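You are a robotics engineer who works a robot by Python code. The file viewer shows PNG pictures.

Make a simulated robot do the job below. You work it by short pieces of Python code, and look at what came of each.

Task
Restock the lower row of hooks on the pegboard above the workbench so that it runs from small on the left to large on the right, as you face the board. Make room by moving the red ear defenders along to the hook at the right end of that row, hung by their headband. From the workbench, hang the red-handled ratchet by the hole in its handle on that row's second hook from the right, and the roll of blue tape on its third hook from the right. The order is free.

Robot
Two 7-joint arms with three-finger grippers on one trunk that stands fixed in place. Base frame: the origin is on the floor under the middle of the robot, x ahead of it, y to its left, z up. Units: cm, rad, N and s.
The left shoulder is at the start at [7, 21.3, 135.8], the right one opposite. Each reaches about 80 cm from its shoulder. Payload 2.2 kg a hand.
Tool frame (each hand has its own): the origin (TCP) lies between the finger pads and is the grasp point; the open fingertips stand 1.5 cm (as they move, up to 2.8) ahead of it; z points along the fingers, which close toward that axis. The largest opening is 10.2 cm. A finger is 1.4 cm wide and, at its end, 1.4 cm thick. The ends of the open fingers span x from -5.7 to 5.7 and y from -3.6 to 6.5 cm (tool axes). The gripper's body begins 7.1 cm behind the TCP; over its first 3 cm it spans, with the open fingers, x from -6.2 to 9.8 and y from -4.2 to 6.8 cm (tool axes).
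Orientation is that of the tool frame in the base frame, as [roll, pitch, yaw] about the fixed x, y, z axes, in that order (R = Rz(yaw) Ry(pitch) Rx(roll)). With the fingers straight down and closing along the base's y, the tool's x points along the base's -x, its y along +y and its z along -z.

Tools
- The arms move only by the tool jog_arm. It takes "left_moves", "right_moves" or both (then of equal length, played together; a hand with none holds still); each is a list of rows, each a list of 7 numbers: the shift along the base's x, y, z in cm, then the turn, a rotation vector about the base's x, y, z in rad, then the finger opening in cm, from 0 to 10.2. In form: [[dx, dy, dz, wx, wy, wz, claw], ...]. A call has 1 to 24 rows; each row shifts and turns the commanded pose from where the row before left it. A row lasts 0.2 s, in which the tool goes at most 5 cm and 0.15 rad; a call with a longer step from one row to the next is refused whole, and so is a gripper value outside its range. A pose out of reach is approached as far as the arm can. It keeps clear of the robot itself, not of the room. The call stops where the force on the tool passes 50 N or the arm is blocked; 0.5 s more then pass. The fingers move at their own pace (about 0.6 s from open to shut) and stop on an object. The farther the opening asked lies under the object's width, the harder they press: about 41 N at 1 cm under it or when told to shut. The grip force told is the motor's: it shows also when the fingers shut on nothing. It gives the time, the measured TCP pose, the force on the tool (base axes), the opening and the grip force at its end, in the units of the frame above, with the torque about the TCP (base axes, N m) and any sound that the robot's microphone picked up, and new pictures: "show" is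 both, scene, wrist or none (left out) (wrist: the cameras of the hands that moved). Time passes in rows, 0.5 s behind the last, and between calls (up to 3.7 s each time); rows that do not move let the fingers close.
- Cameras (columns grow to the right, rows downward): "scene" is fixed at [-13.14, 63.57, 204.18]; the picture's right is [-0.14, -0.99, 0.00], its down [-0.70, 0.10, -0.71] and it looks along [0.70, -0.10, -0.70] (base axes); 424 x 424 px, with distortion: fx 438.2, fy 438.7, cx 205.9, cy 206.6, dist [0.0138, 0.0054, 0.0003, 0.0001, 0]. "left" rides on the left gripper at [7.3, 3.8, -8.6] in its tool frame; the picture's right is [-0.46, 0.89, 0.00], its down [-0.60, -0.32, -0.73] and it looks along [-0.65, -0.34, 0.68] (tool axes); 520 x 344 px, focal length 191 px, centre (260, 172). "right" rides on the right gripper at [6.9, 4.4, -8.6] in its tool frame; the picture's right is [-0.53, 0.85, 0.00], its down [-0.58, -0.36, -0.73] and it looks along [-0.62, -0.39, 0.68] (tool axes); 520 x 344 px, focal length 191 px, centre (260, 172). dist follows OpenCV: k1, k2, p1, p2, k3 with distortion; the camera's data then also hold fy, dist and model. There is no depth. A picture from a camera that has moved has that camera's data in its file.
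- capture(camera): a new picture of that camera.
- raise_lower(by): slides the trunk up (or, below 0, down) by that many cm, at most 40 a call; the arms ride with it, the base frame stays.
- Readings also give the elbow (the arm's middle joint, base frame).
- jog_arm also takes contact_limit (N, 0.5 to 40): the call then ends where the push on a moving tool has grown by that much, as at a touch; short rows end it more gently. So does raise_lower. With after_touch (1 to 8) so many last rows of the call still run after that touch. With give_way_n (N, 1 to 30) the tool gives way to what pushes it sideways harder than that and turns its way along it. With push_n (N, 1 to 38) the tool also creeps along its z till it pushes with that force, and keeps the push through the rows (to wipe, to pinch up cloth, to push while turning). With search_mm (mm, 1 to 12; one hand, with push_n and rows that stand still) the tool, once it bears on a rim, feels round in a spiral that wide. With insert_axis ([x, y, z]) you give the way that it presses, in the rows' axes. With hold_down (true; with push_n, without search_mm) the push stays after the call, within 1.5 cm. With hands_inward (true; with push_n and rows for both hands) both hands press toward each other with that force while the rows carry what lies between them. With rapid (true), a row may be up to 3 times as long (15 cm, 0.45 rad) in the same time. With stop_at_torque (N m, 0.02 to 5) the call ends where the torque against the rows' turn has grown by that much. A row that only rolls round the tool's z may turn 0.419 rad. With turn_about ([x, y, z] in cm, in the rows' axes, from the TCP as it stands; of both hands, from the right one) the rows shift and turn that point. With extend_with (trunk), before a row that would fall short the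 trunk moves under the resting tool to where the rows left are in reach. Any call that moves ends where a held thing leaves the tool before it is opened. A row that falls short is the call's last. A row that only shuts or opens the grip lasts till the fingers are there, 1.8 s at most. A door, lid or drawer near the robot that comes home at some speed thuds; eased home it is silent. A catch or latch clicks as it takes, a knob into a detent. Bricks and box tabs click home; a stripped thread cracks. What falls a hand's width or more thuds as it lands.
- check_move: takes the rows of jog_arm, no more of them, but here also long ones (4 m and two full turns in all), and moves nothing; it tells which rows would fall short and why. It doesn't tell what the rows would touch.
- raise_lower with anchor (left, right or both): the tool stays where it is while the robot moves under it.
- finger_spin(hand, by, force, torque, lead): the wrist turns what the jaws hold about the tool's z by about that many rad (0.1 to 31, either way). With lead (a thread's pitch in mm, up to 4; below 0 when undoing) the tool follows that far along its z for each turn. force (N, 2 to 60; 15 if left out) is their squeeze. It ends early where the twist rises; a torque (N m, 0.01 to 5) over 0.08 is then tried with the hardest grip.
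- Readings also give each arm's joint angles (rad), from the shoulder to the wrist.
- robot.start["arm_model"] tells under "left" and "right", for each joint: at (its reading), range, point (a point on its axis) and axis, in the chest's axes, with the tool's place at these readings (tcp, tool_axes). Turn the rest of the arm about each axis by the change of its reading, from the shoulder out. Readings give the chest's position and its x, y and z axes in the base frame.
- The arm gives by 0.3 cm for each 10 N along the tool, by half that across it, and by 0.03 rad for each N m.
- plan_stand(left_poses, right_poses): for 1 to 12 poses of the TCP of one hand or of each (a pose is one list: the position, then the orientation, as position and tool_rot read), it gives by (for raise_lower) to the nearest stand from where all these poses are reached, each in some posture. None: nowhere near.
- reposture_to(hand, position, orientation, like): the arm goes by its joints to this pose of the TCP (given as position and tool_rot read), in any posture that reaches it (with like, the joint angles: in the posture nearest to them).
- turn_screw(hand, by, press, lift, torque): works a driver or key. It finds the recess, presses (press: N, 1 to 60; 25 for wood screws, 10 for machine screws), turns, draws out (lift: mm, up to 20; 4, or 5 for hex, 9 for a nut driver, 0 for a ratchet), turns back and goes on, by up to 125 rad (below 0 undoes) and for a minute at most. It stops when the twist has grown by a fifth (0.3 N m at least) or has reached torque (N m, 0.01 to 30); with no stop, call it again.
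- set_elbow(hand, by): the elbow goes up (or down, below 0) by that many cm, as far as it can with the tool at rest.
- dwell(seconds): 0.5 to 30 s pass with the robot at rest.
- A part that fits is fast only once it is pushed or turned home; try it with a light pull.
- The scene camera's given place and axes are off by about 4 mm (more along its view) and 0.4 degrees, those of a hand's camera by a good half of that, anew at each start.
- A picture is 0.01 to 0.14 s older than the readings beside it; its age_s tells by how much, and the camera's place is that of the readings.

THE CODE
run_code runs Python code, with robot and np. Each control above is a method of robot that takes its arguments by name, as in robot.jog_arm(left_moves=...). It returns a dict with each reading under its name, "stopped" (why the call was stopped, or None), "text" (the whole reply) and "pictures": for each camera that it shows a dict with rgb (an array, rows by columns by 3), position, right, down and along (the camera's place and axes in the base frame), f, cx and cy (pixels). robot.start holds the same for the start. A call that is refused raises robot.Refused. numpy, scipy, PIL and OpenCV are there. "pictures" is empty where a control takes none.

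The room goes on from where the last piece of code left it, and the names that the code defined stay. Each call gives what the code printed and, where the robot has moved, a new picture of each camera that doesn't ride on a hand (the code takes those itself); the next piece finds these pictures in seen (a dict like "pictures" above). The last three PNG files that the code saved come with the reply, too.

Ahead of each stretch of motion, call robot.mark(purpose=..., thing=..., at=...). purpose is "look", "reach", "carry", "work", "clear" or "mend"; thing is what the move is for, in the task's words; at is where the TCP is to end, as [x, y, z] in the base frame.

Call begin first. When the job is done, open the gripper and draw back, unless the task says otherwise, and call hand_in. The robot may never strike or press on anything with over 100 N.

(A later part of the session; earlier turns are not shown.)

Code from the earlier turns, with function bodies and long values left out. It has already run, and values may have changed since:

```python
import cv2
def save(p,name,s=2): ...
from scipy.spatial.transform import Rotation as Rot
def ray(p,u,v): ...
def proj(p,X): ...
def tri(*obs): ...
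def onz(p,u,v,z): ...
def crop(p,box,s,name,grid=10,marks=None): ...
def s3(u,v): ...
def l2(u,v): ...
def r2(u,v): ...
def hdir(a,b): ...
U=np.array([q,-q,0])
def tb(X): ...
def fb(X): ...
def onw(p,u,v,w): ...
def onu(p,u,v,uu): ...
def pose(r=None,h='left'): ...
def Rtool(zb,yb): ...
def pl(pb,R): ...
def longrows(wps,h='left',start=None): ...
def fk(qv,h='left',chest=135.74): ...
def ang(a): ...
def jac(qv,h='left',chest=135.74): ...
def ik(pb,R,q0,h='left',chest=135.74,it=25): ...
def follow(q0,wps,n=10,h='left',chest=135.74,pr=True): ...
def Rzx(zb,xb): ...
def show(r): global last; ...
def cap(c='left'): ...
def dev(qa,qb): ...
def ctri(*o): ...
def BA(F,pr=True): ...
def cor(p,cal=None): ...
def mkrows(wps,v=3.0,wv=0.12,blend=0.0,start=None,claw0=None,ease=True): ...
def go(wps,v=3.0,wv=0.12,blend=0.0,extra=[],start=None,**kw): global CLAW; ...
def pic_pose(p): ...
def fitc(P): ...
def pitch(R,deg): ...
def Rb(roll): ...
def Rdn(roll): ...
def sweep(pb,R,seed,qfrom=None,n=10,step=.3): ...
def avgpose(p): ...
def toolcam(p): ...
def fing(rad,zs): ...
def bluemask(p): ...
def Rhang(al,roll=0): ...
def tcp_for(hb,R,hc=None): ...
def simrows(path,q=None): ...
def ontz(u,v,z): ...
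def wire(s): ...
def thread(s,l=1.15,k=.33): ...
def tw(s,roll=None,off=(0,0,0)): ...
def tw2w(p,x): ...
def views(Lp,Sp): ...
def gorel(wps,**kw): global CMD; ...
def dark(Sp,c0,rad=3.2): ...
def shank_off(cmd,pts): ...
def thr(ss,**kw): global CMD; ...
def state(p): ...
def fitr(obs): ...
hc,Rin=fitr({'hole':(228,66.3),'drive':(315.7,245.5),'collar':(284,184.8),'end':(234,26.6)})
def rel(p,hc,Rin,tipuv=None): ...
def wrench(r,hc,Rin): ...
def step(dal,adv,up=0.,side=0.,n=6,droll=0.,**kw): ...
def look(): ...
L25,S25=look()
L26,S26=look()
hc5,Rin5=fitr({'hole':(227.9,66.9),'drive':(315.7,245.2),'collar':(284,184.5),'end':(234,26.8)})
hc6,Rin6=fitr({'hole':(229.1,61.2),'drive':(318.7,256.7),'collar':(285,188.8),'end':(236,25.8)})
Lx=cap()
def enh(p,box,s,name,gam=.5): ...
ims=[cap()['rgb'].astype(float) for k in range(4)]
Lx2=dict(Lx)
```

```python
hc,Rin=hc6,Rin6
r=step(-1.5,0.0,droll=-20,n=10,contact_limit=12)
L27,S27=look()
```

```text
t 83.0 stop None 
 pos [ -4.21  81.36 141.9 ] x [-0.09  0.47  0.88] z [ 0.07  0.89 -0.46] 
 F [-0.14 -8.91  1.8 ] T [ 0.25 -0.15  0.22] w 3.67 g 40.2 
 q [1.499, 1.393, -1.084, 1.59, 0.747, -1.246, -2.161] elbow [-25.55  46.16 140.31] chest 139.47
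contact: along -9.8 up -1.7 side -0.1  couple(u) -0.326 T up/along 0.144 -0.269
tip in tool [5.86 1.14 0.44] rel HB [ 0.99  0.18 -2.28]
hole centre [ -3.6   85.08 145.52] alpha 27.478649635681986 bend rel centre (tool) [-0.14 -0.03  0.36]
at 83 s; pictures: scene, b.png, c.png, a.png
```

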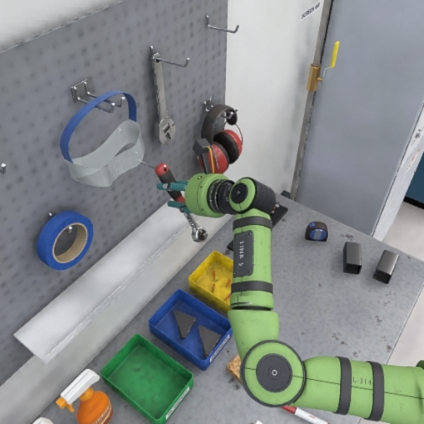

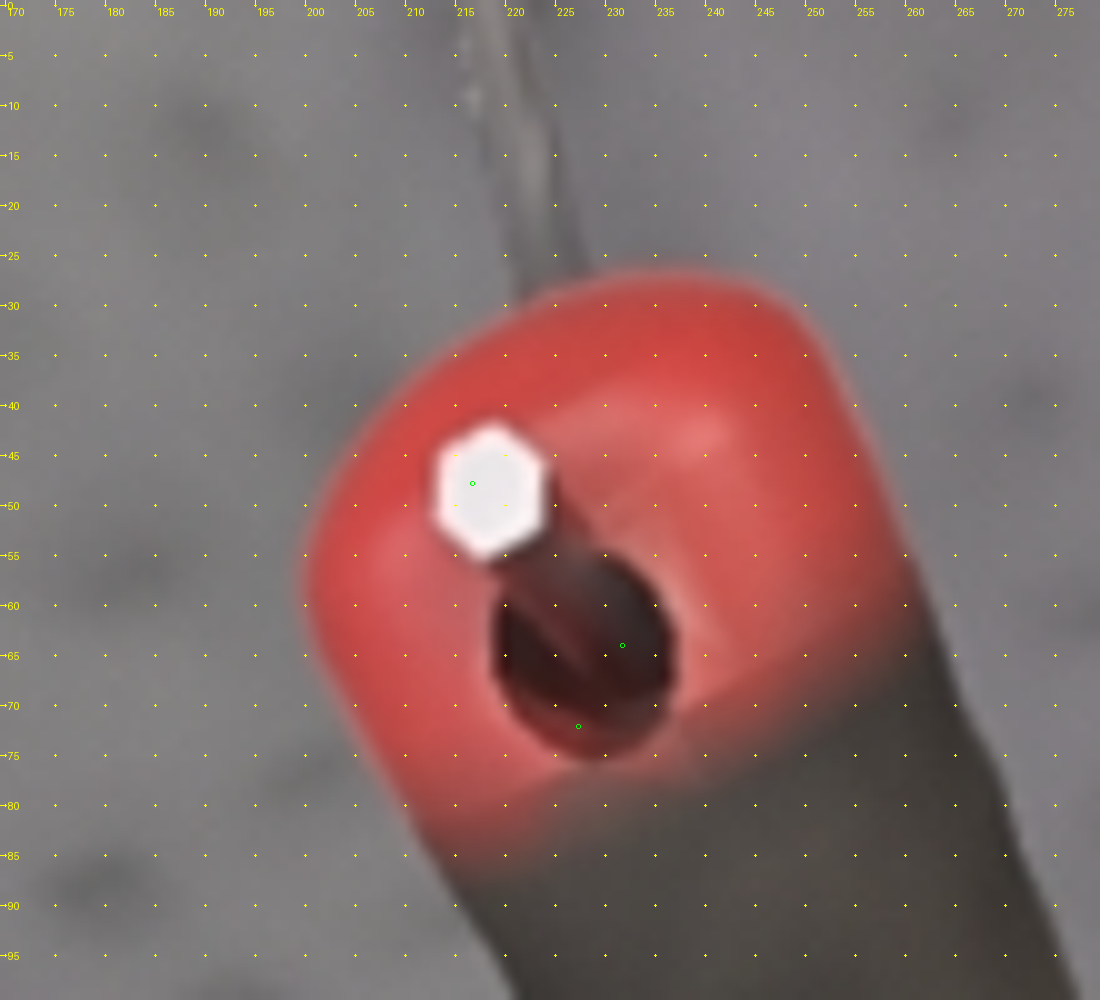

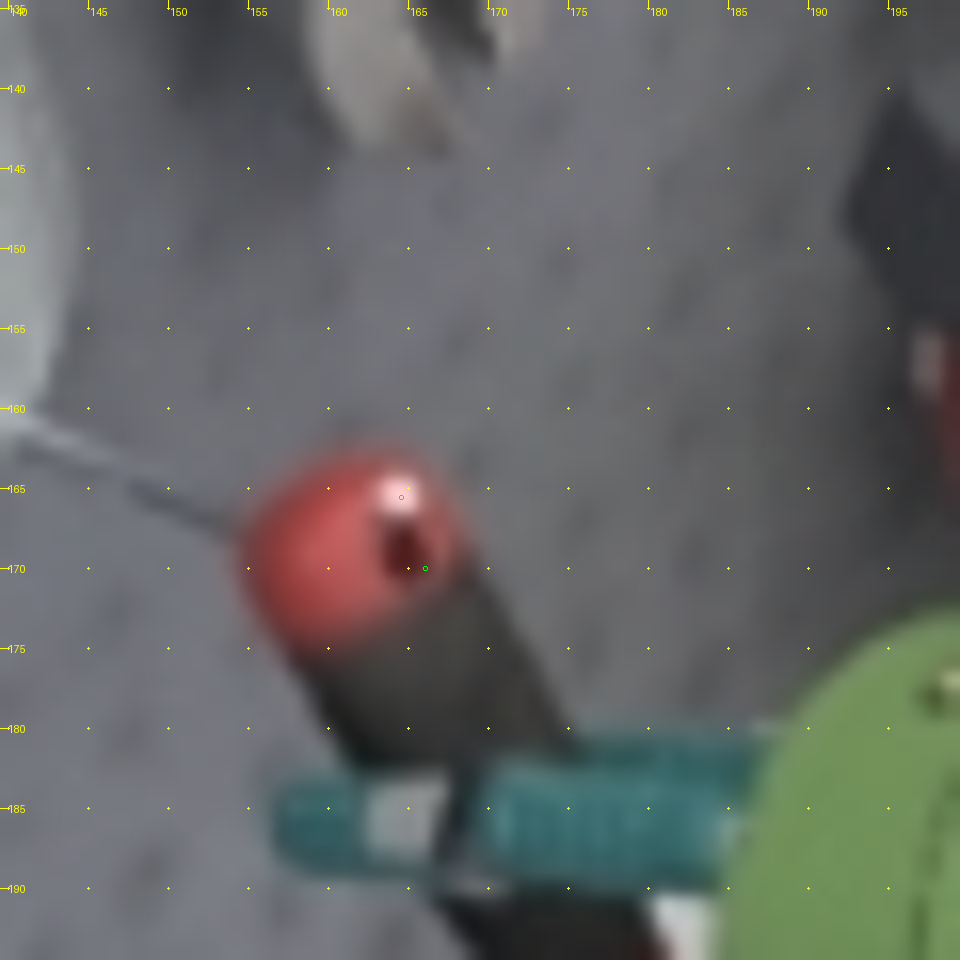

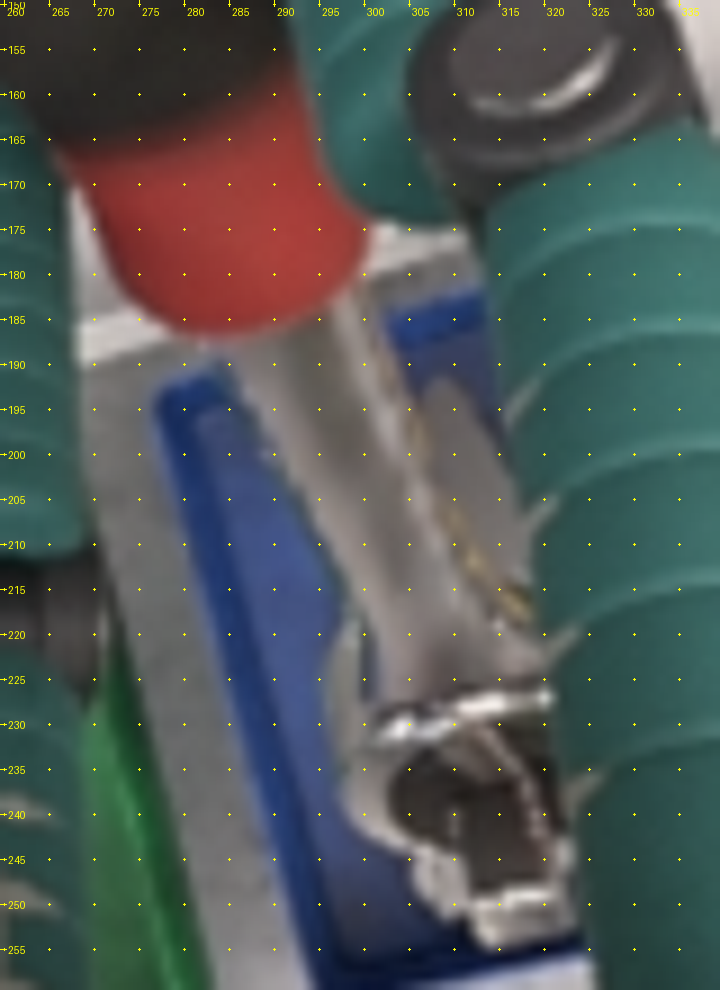

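```python
hc,Rin=fitr({'hole':(227.9,64.8),'drive':(317,251.3),'collar':(284.5,186.8),'end':(235,26.2)})
rel(L27,hc,Rin,(218.3,48.6))
r=step(9,0.2,droll=-21,n=11,contact_limit=9)
L28,S28=look()
```

```text
shift [ 0.06  0.04 -0.22] turn deg [ 2.82 -6.25  0.04] res [-0.26 -0.4  -0.2  -0.19 -0.29  0.21  0.2   1.1   0.6   1.01 -0.72  0.49 -0.36  0.08]
centre [ -3.59  85.41 145.45] axis [ 0.03  0.83 -0.56] alpha 33.96187644547723
 s -1.92 along -1.61 up 0.74 side 0.05
 s -1.5 along -1.24 up 0.53 side 0.04
 s -1 along -0.81 up 0.28 side 0.02
 s -0.5 along -0.38 up 0.03 side 0.01
 s 0 along 0.06 up -0.22 side -0.01
 s 0.3 along 0.31 up -0.06 side -0.01
 s 0.6 along 0.57 up 0.09 side -0.02
 s 1 along 0.91 up 0.30 side -0.03
 s 1.5 along 1.33 up 0.56 side -0.05
t 86.0 stop None 
 pos [ -6.11  82.51 141.78] x [0.28 0.3  0.91] z [ 0.11  0.93 -0.34] 
 F [-0.64 -6.72 -1.4 ] T [ 0.35 -0.06 -0.05] w 3.67 g 39.7 
 q [1.445, 1.492, -1.122, 1.628, 0.682, -1.035, -2.473] elbow [-27.9   44.58 139.74] chest 139.62
contact: along -6.6 up -1.8 side -0.6  couple(u) 0.031 T up/along 0.109 -0.005
tip in tool [6.08 0.85 0.29] rel HB [ 1.21 -0.12 -2.43]
hole centre [ -3.67  85.35 145.37] alpha 20.319971905779763 bend rel centre (tool) [-0.1   0.1   0.05]
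at 86 s; pictures: scene, b.png, c.png, a.png
```

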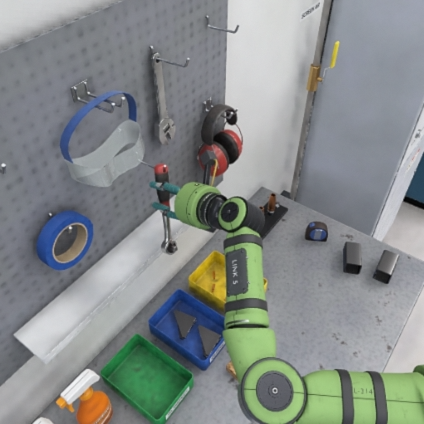

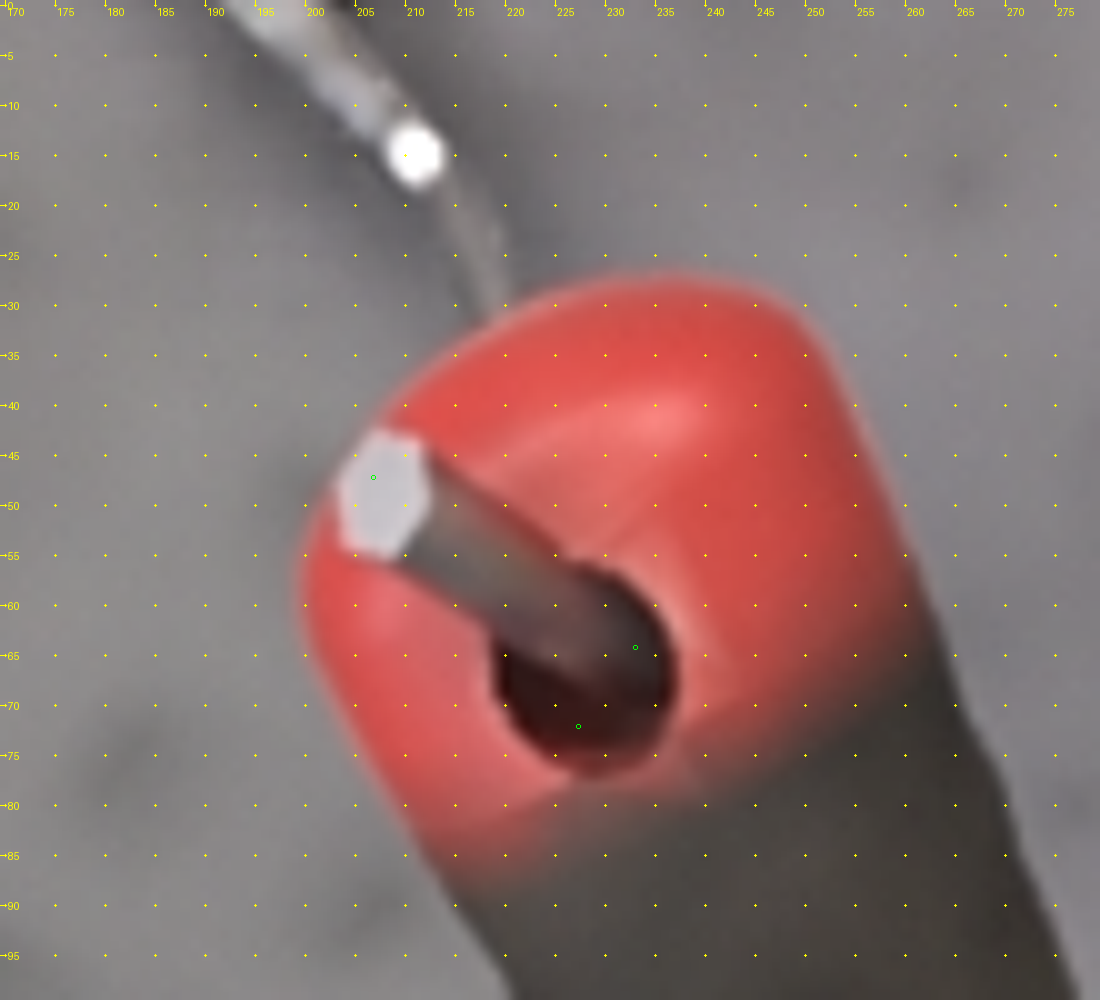

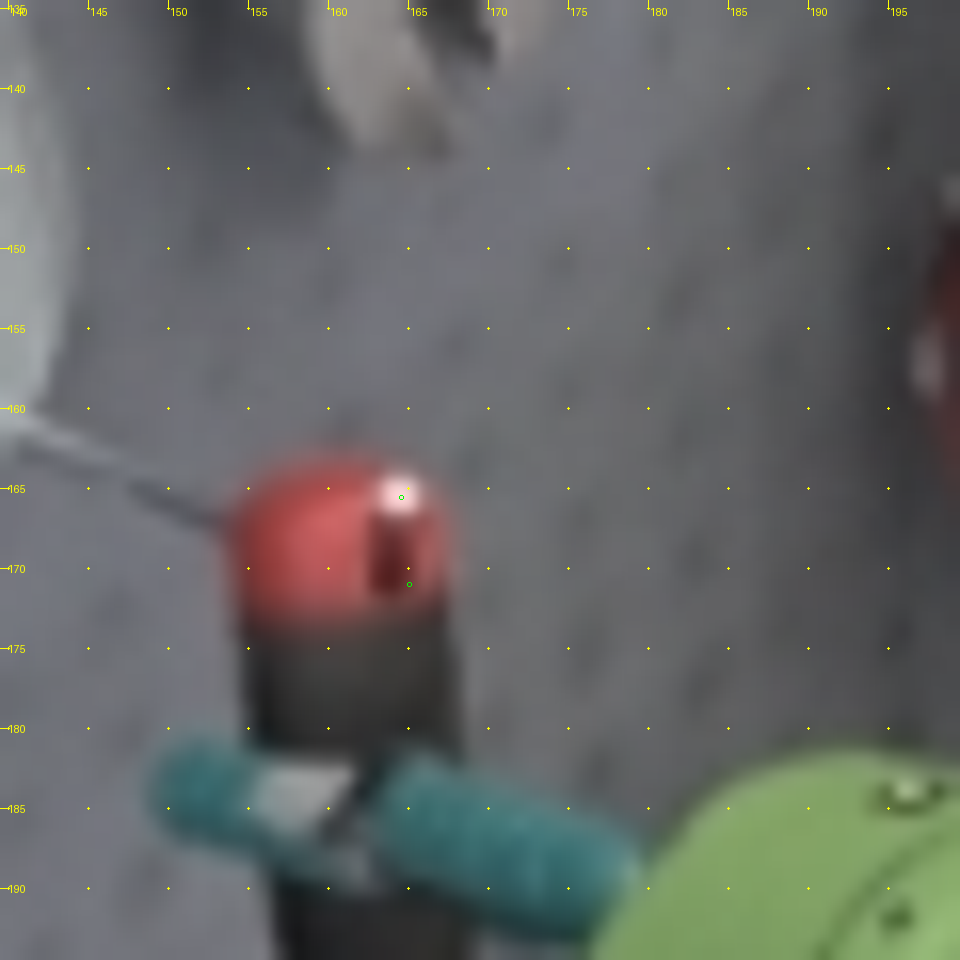

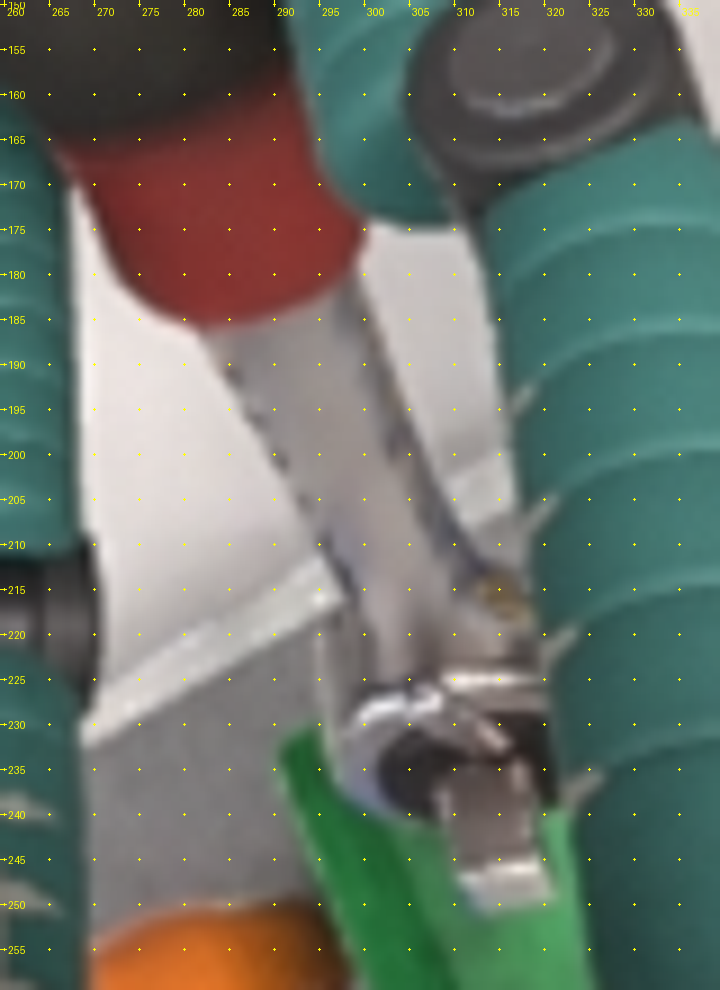

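```python
hc,Rin=fitr({'hole':(228,66.4),'drive':(315.8,248.3),'collar':(284,185.7),'end':(235,26.7)})
Pm=rel(L28,hc,Rin,(207.8,49));Rm=L28['R']
Rrat=Rm*Rin;xr=tb(Rrat.apply([1,0,0]));print(xr,hc)
def rat(c,al,roll):
    R=Rhang(al,roll)*Rin.inv();return (tcp_for(c,R,hc),R,0)
a0=Rrat.apply([0,0,1]);c0=tb(Pm+Rm.apply(hc))
CMD=(Pm+.28*a0,Rm)
plan=[(wire(.55)+[0,0,.10],20),(wire(.68)+[0,0,.07],16),(wire(.82)+[0,0,.04],12),(wire(1.0)+[0,0,.02],8),(wire(1.25),5),(wire(1.6),3),(wire(2.1),2.5),(wire(2.6),2.5)]
wps=[rat(c,al,-17) for c,al in plan]
for p_,R_,_ in [(tb(Pm),Rm,0)]+wps:
    hd=fb(p_)+R_.apply(hc+Rin.apply([-16.95,-1.18,.3]));print(p_,'hole',tb(fb(p_)+R_.apply(hc)),'head centre',tb(hd))
rows,_=mkrows(wps,v=.4,wv=.035,start=CMD);print(len(rows),robot.check_move(left_moves=rows)['text'])
```

```text
shift [ 0.03  0.03 -0.16] turn deg [ 1.81 -4.99  0.11] res [-0.26 -0.37 -0.12 -0.21 -0.19  0.3   0.28  0.89  0.3   0.77 -0.54  0.32 -0.29  0.2 ]
centre [ -3.58  85.62 145.34] axis [ 0.06  0.91 -0.42] alpha 24.611510766651286
 s -1.92 along -1.69 up 1.01 side 0.08
 s -1.5 along -1.37 up 0.74 side 0.07
 s -1 along -0.98 up 0.42 side 0.04
 s -0.5 along -0.60 up 0.11 side 0.02
 s 0 along -0.21 up -0.21 side -0.00
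 s 0.3 along 0.07 up -0.10 side -0.02
 s 0.6 along 0.34 up 0.02 side -0.03
 s 1 along 0.71 up 0.17 side -0.06
 s 1.5 along 1.18 up 0.35 side -0.08
[0.29 0.38 0.88] [4.88 1.   1.89]
[ -6.11  82.57 141.76] hole [ -3.58  85.62 145.34] head centre [ -9.56  79.59 130.62]
[ -6.06  83.   141.56] hole [ -3.6   85.89 145.31] head centre [ -9.68  80.74 130.3 ]
[ -6.06  83.4  141.34] hole [ -3.6   86.02 145.27] head centre [ -9.68  81.93 129.94]
[ -6.06  83.82 141.13] hole [ -3.6   86.16 145.24] head centre [ -9.68  83.15 129.66]
[ -6.06  84.29 140.95] hole [ -3.6   86.34 145.21] head centre [ -9.68  84.43 129.46]
[ -6.06  84.77 140.81] hole [ -3.6   86.59 145.18] head centre [ -9.68  85.5  129.35]
[ -6.06  85.27 140.74] hole [ -3.6   86.94 145.16] head centre [ -9.68  86.41 129.31]
[ -6.06  85.81 140.7 ] hole [ -3.6   87.44 145.14] head centre [ -9.68  87.04 129.28]
[ -6.06  86.31 140.68] hole [ -3.6   87.94 145.12] head centre [ -9.68  87.54 129.26]
17 every row is in reach
at 86 s; pictures: scene
```

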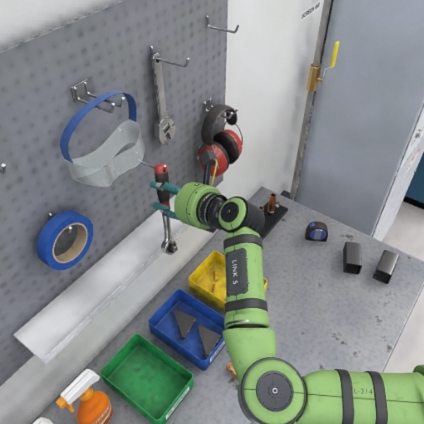

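```python
r=gorel(wps,v=.4,wv=.035,contact_limit=9,extra=[[0]*7]*3);wrench(r,hc,Rin)
L29,S29=look()
```

```text
t 90.2 stop None 
 pos [ -6.05  86.39 140.51] x [ 0.29 -0.03  0.96] z [0.06 1.   0.01] 
 F [ 0.42 -0.57 -0.8 ] T [ 0.01 -0.11 -0.02] w 3.67 g 40.3 
 q [1.271, 1.457, -1.215, 1.56, 0.002, -0.827, -1.93] elbow [-26.62  45.25 138.54] chest 139.52
contact: along -0.7 up 1.8 side 0.4  couple(u) -0.018 T up/along -0.001 -0.039
tip in tool [ 7.04  0.55 -1.82] rel HB [ 2.17 -0.41 -4.54]
hole centre [ -3.63  87.97 144.81] alpha -0.6885931276574271 bend rel centre (tool) [ 0.49  0.05 -2.62]
at 90 s; pictures: scene, b.png, c.png, a.png
```

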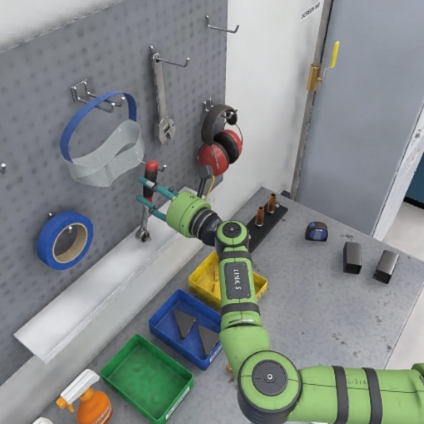

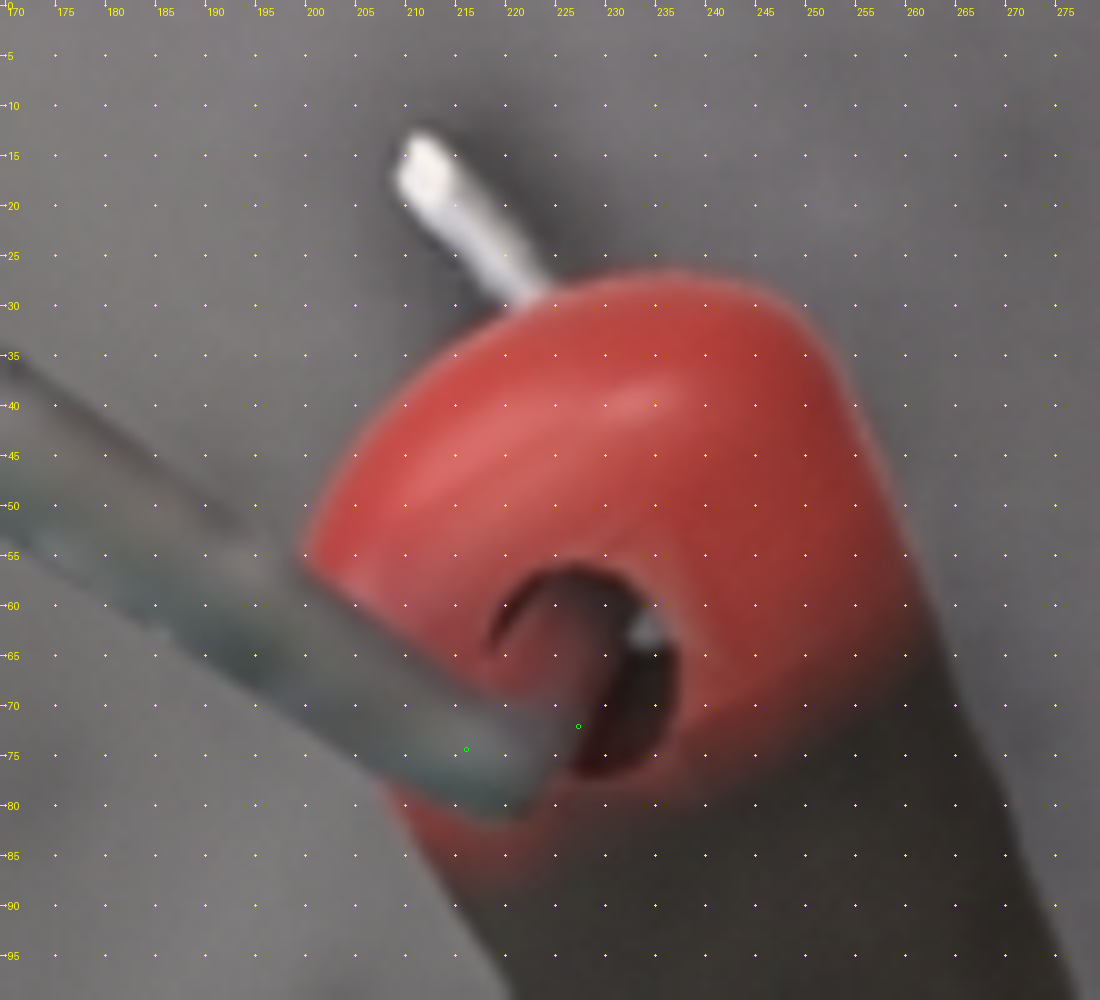

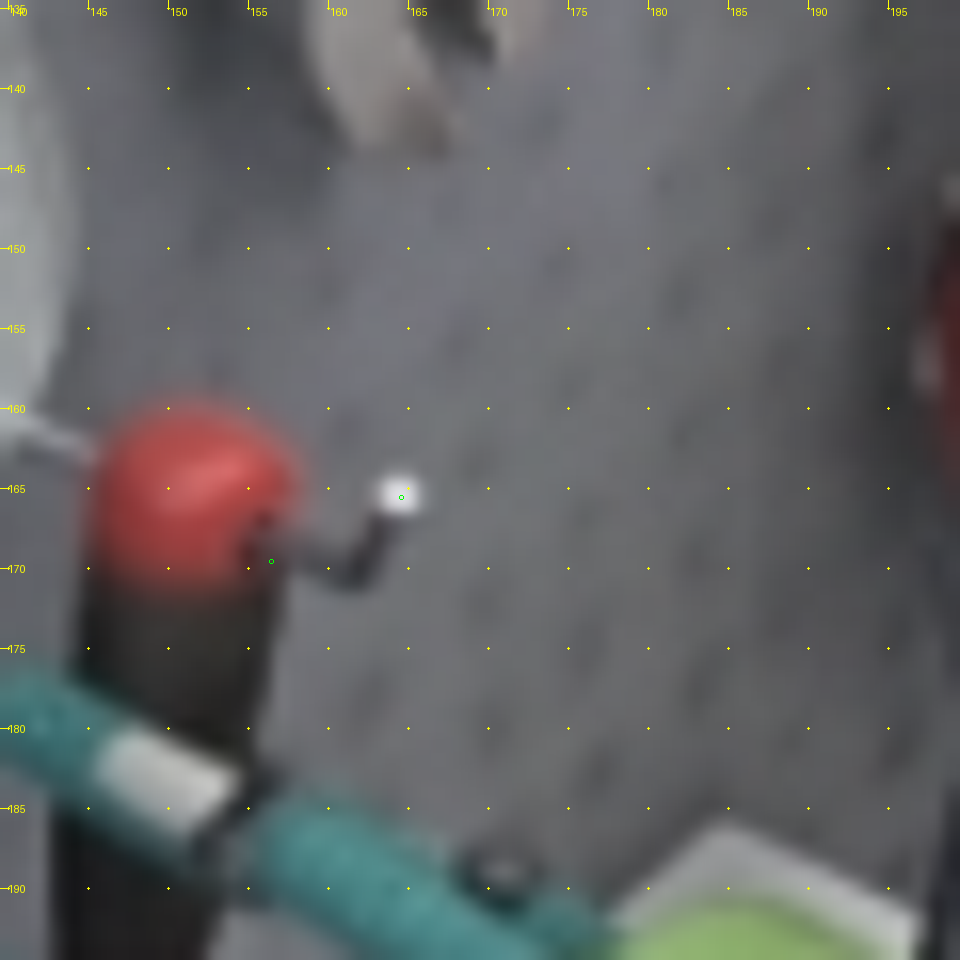

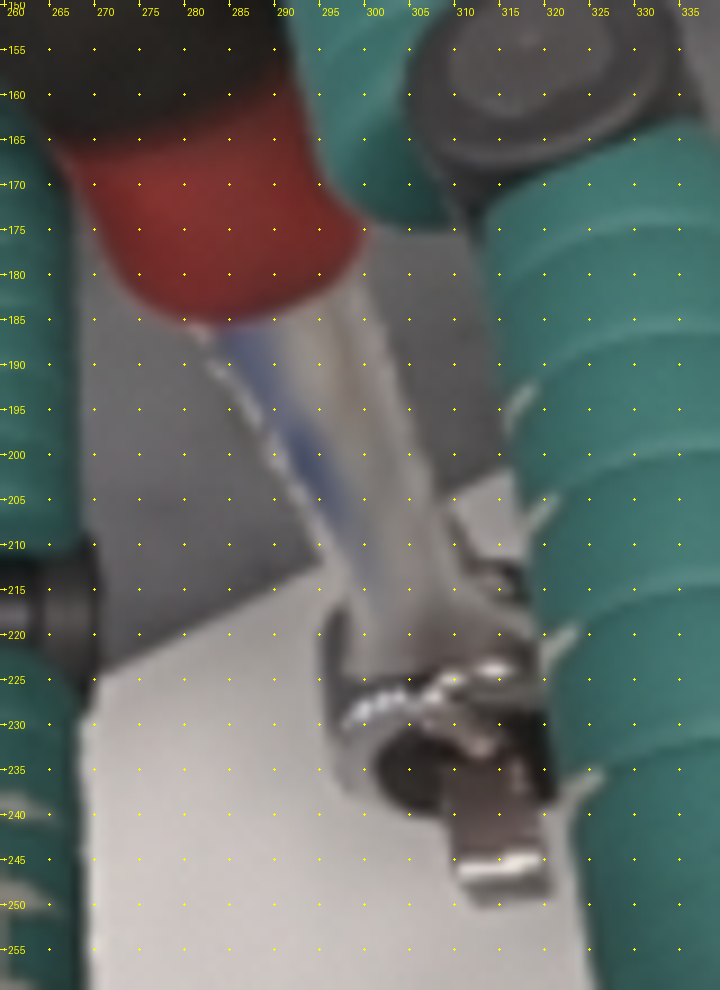

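```python
r=step(1.5,0.3,droll=21,n=6);CLAW=0
L30,S30=look()
print(tb(tw2w(L30,hc)),tb(tw2w(L30,hc+Rin.apply([-16.95,-1.18,.3]))))
```

```text
t 92.1 stop None 
 pos [ -4.26  86.8  139.72] x [-0.07 -0.05  1.  ] z [0.02 1.   0.06] 
 F [ 0.42 -0.57  1.3 ] T [ 0.05 -0.02  0.01] w 3.67 g 40.0 
 q [1.213, 1.381, -1.173, 1.527, -0.103, -0.899, -1.515] elbow [-25.14  46.56 137.7 ] chest 139.52
contact: along -0.7 up 3.9 side 0.4  couple(u) -0.014 T up/along 0.020 -0.034
tip in tool [ 7.29  1.25 -1.96] rel HB [ 2.42  0.28 -4.68]
hole centre [ -3.65  88.2  144.72] alpha -3.1322787717368197 bend rel centre (tool) [ 0.66  0.15 -2.83]
[ -3.61  88.47 144.76] [ -3.67  88.19 127.76]
at 92 s; pictures: scene, b.png, c.png, a.png
```

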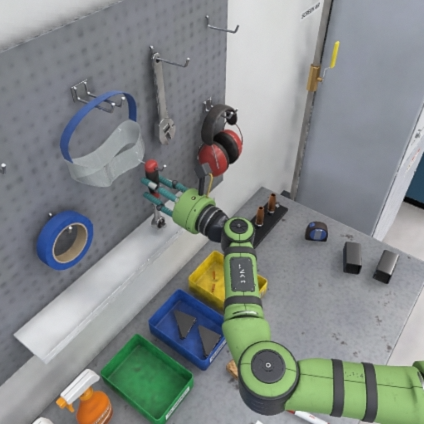

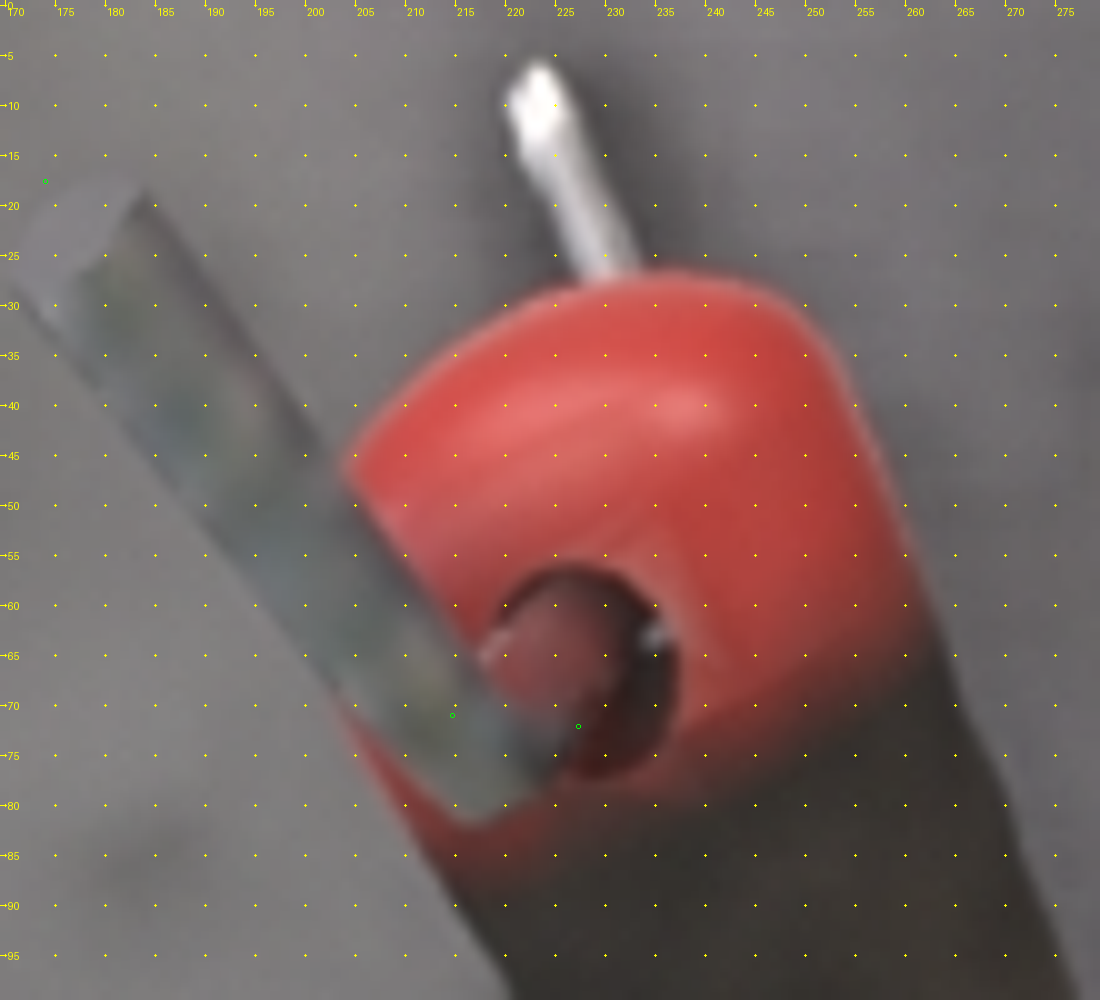

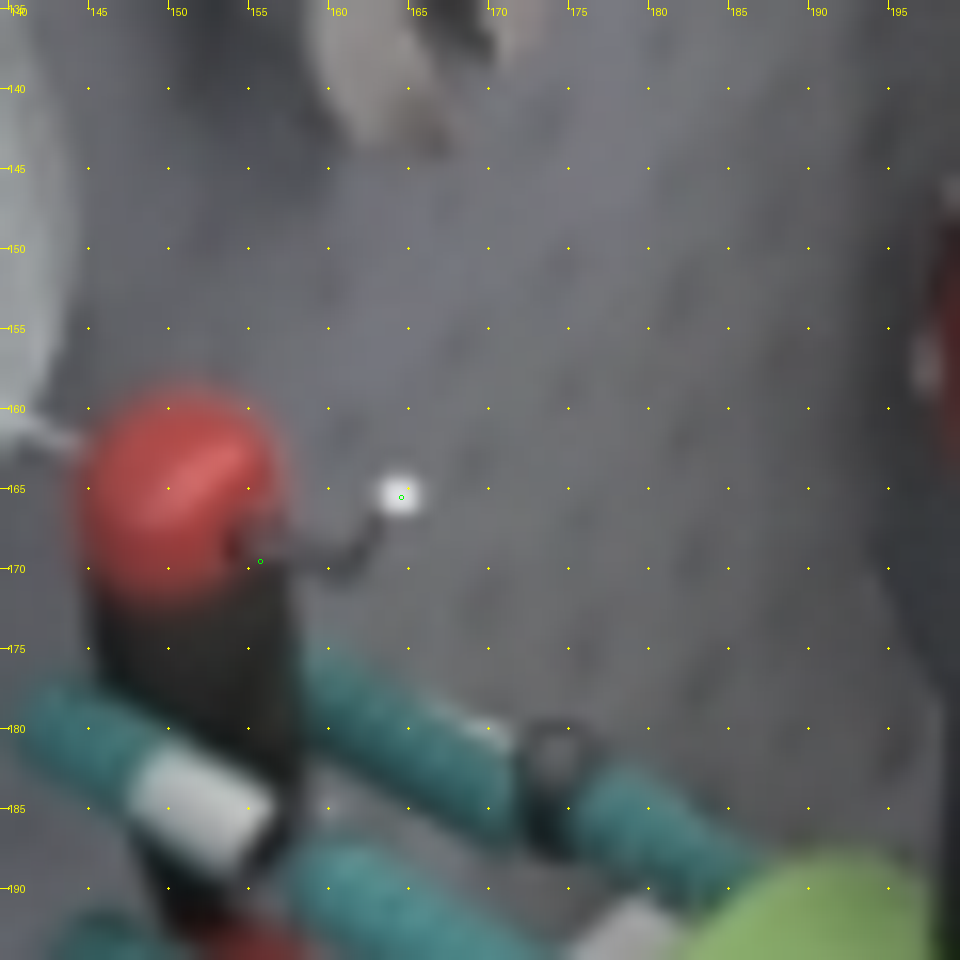

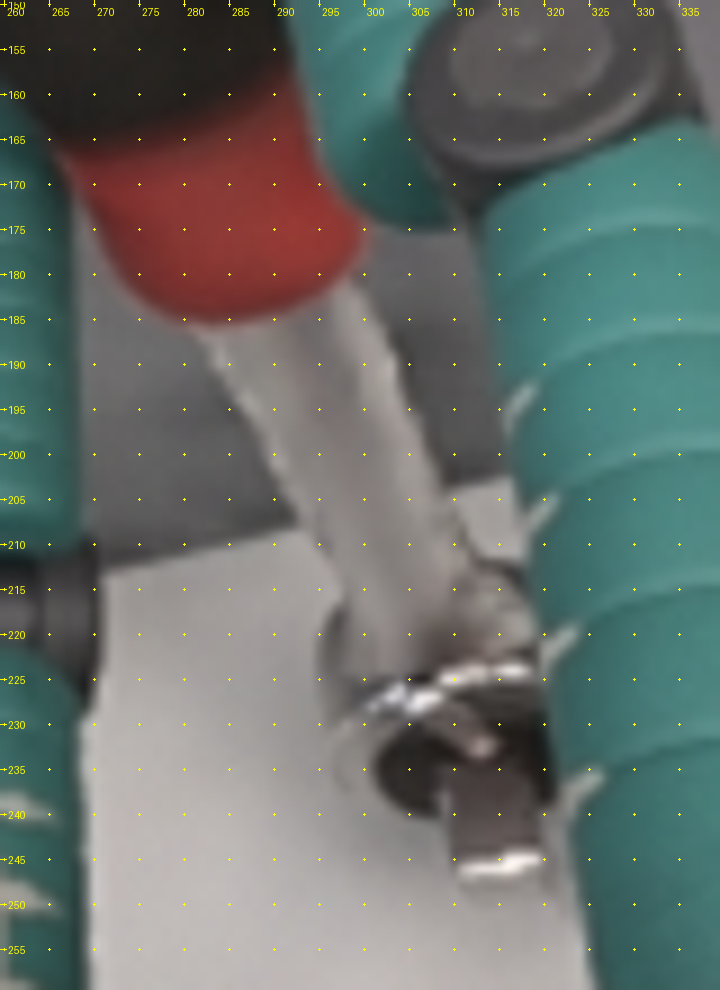

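```python
P,R=pose();p0=tb(P)
robot.mark(purpose='clear',thing='red-handled ratchet',at=list(map(float,fb([p0[0],71,139]))))
rows,_=mkrows([([p0[0],81.5,139.5],R,6.2),([p0[0],71,139],R,10)],v=3,claw0=6.2)
r=robot.jog_arm(left_moves=[[0,0,0,0,0,0,6.2]]+rows);CLAW=10;show(r);print(r['text'][-200:])
L31=cap();save(L31,'a.png',2);S31=cap('scene');save(S31,'b.png',3)
```

```text
t 94.7 stop None 
 pos [ -4.29  71.23 138.92] x [-0.06 -0.06  1.  ] z [0.02 1.   0.06] 
 F [ 0.42 -0.14  0.3 ] T [ 0.02 -0.04 -0.01] w 9.51 g 0.0 
 q [1.107, 1.667, -1.201, 2.246, -0.108, -1.361, -1.393] elbow [-31.37  41.71 140.3 ] chest 139.52
low a turn about the tool's z of: [1.571, -4.363]
trunk travel left (down, up): [-93.3, 0.7]
chest position: [-0.01, 0.1, 139.52]
chest axes: [[1.0, 0.0, -0.0002], [0.0, 1.0, 0.0], [0.0002, 0.0, 1.0]]
at 95 s; pictures: scene, a.png, b.png
```

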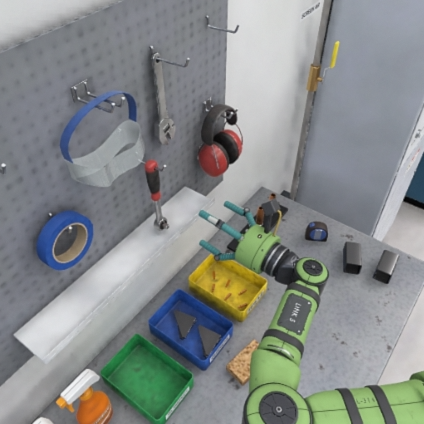

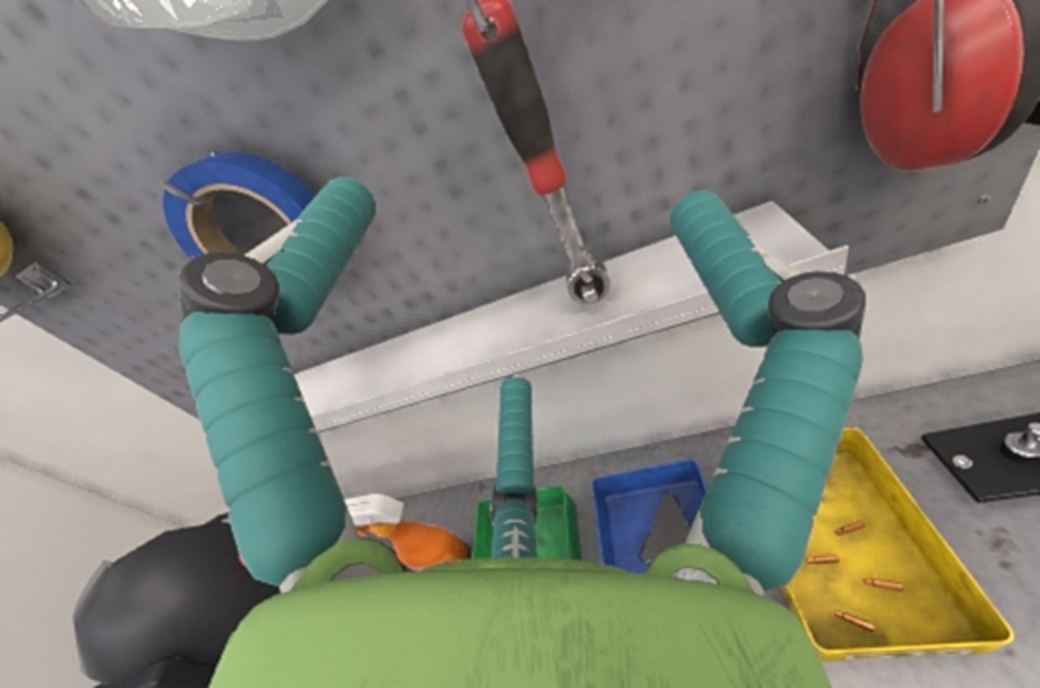

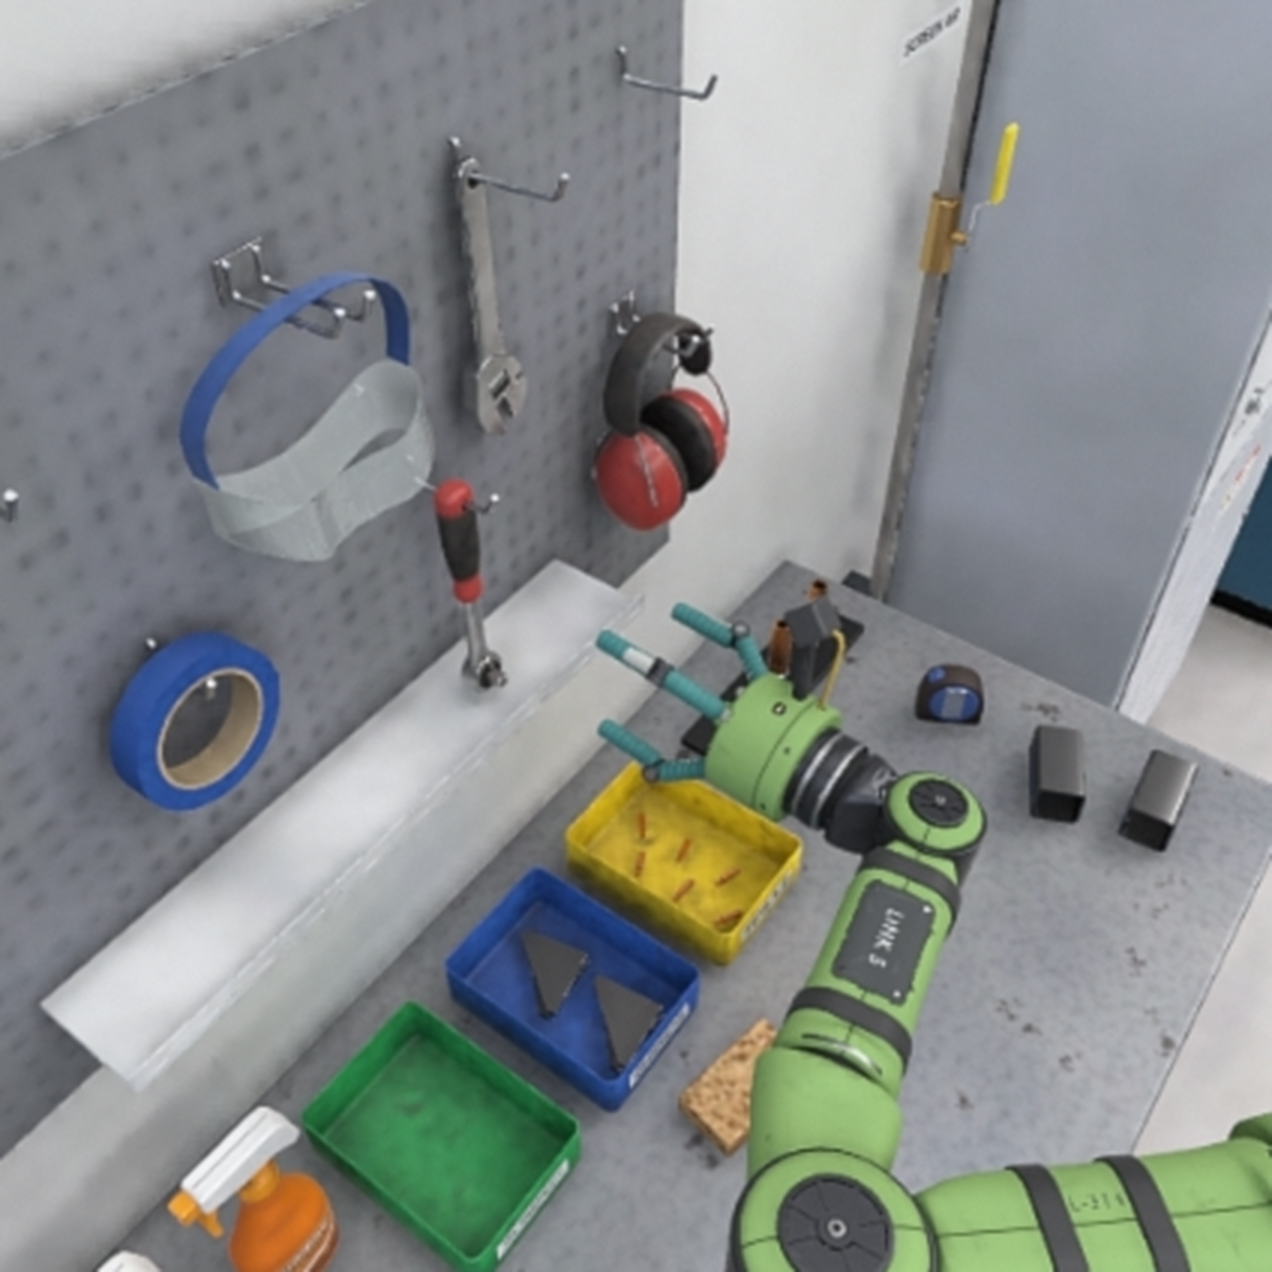

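```python
S32=cap('scene');crop(S32,(20,85,260,285),5,'a.png',grid=0)
d=np.abs(cv2.GaussianBlur(S32['rgb'].astype(float),(3,3),0)-cv2.GaussianBlur(S31['rgb'].astype(float),(3,3),0)).max(2);print(d.max(),(d>25).sum())
```

```text
2.625 0
at 95 s; pictures: a.png
```

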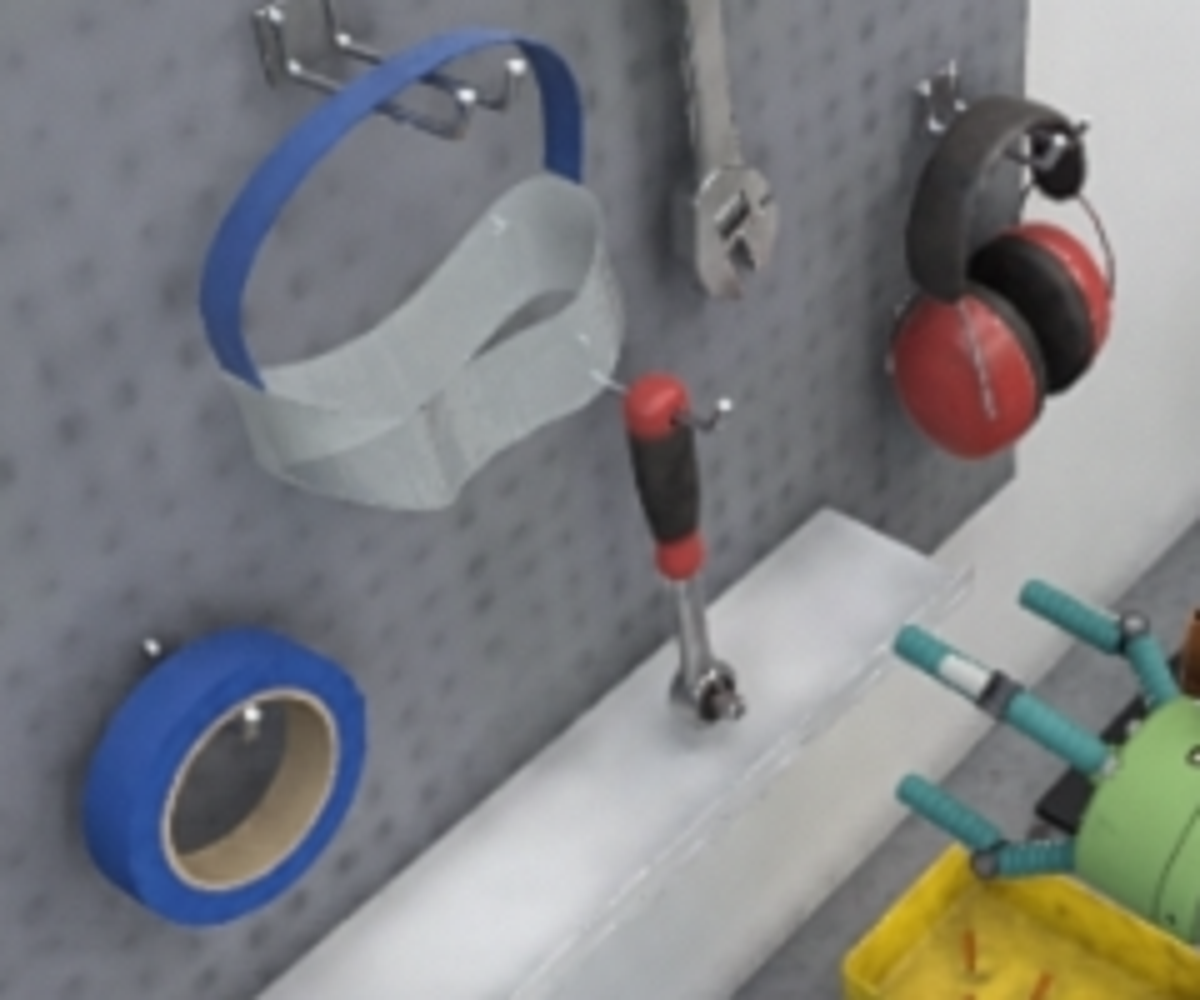

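Request:
hand_in()

```text
Handed in.
```

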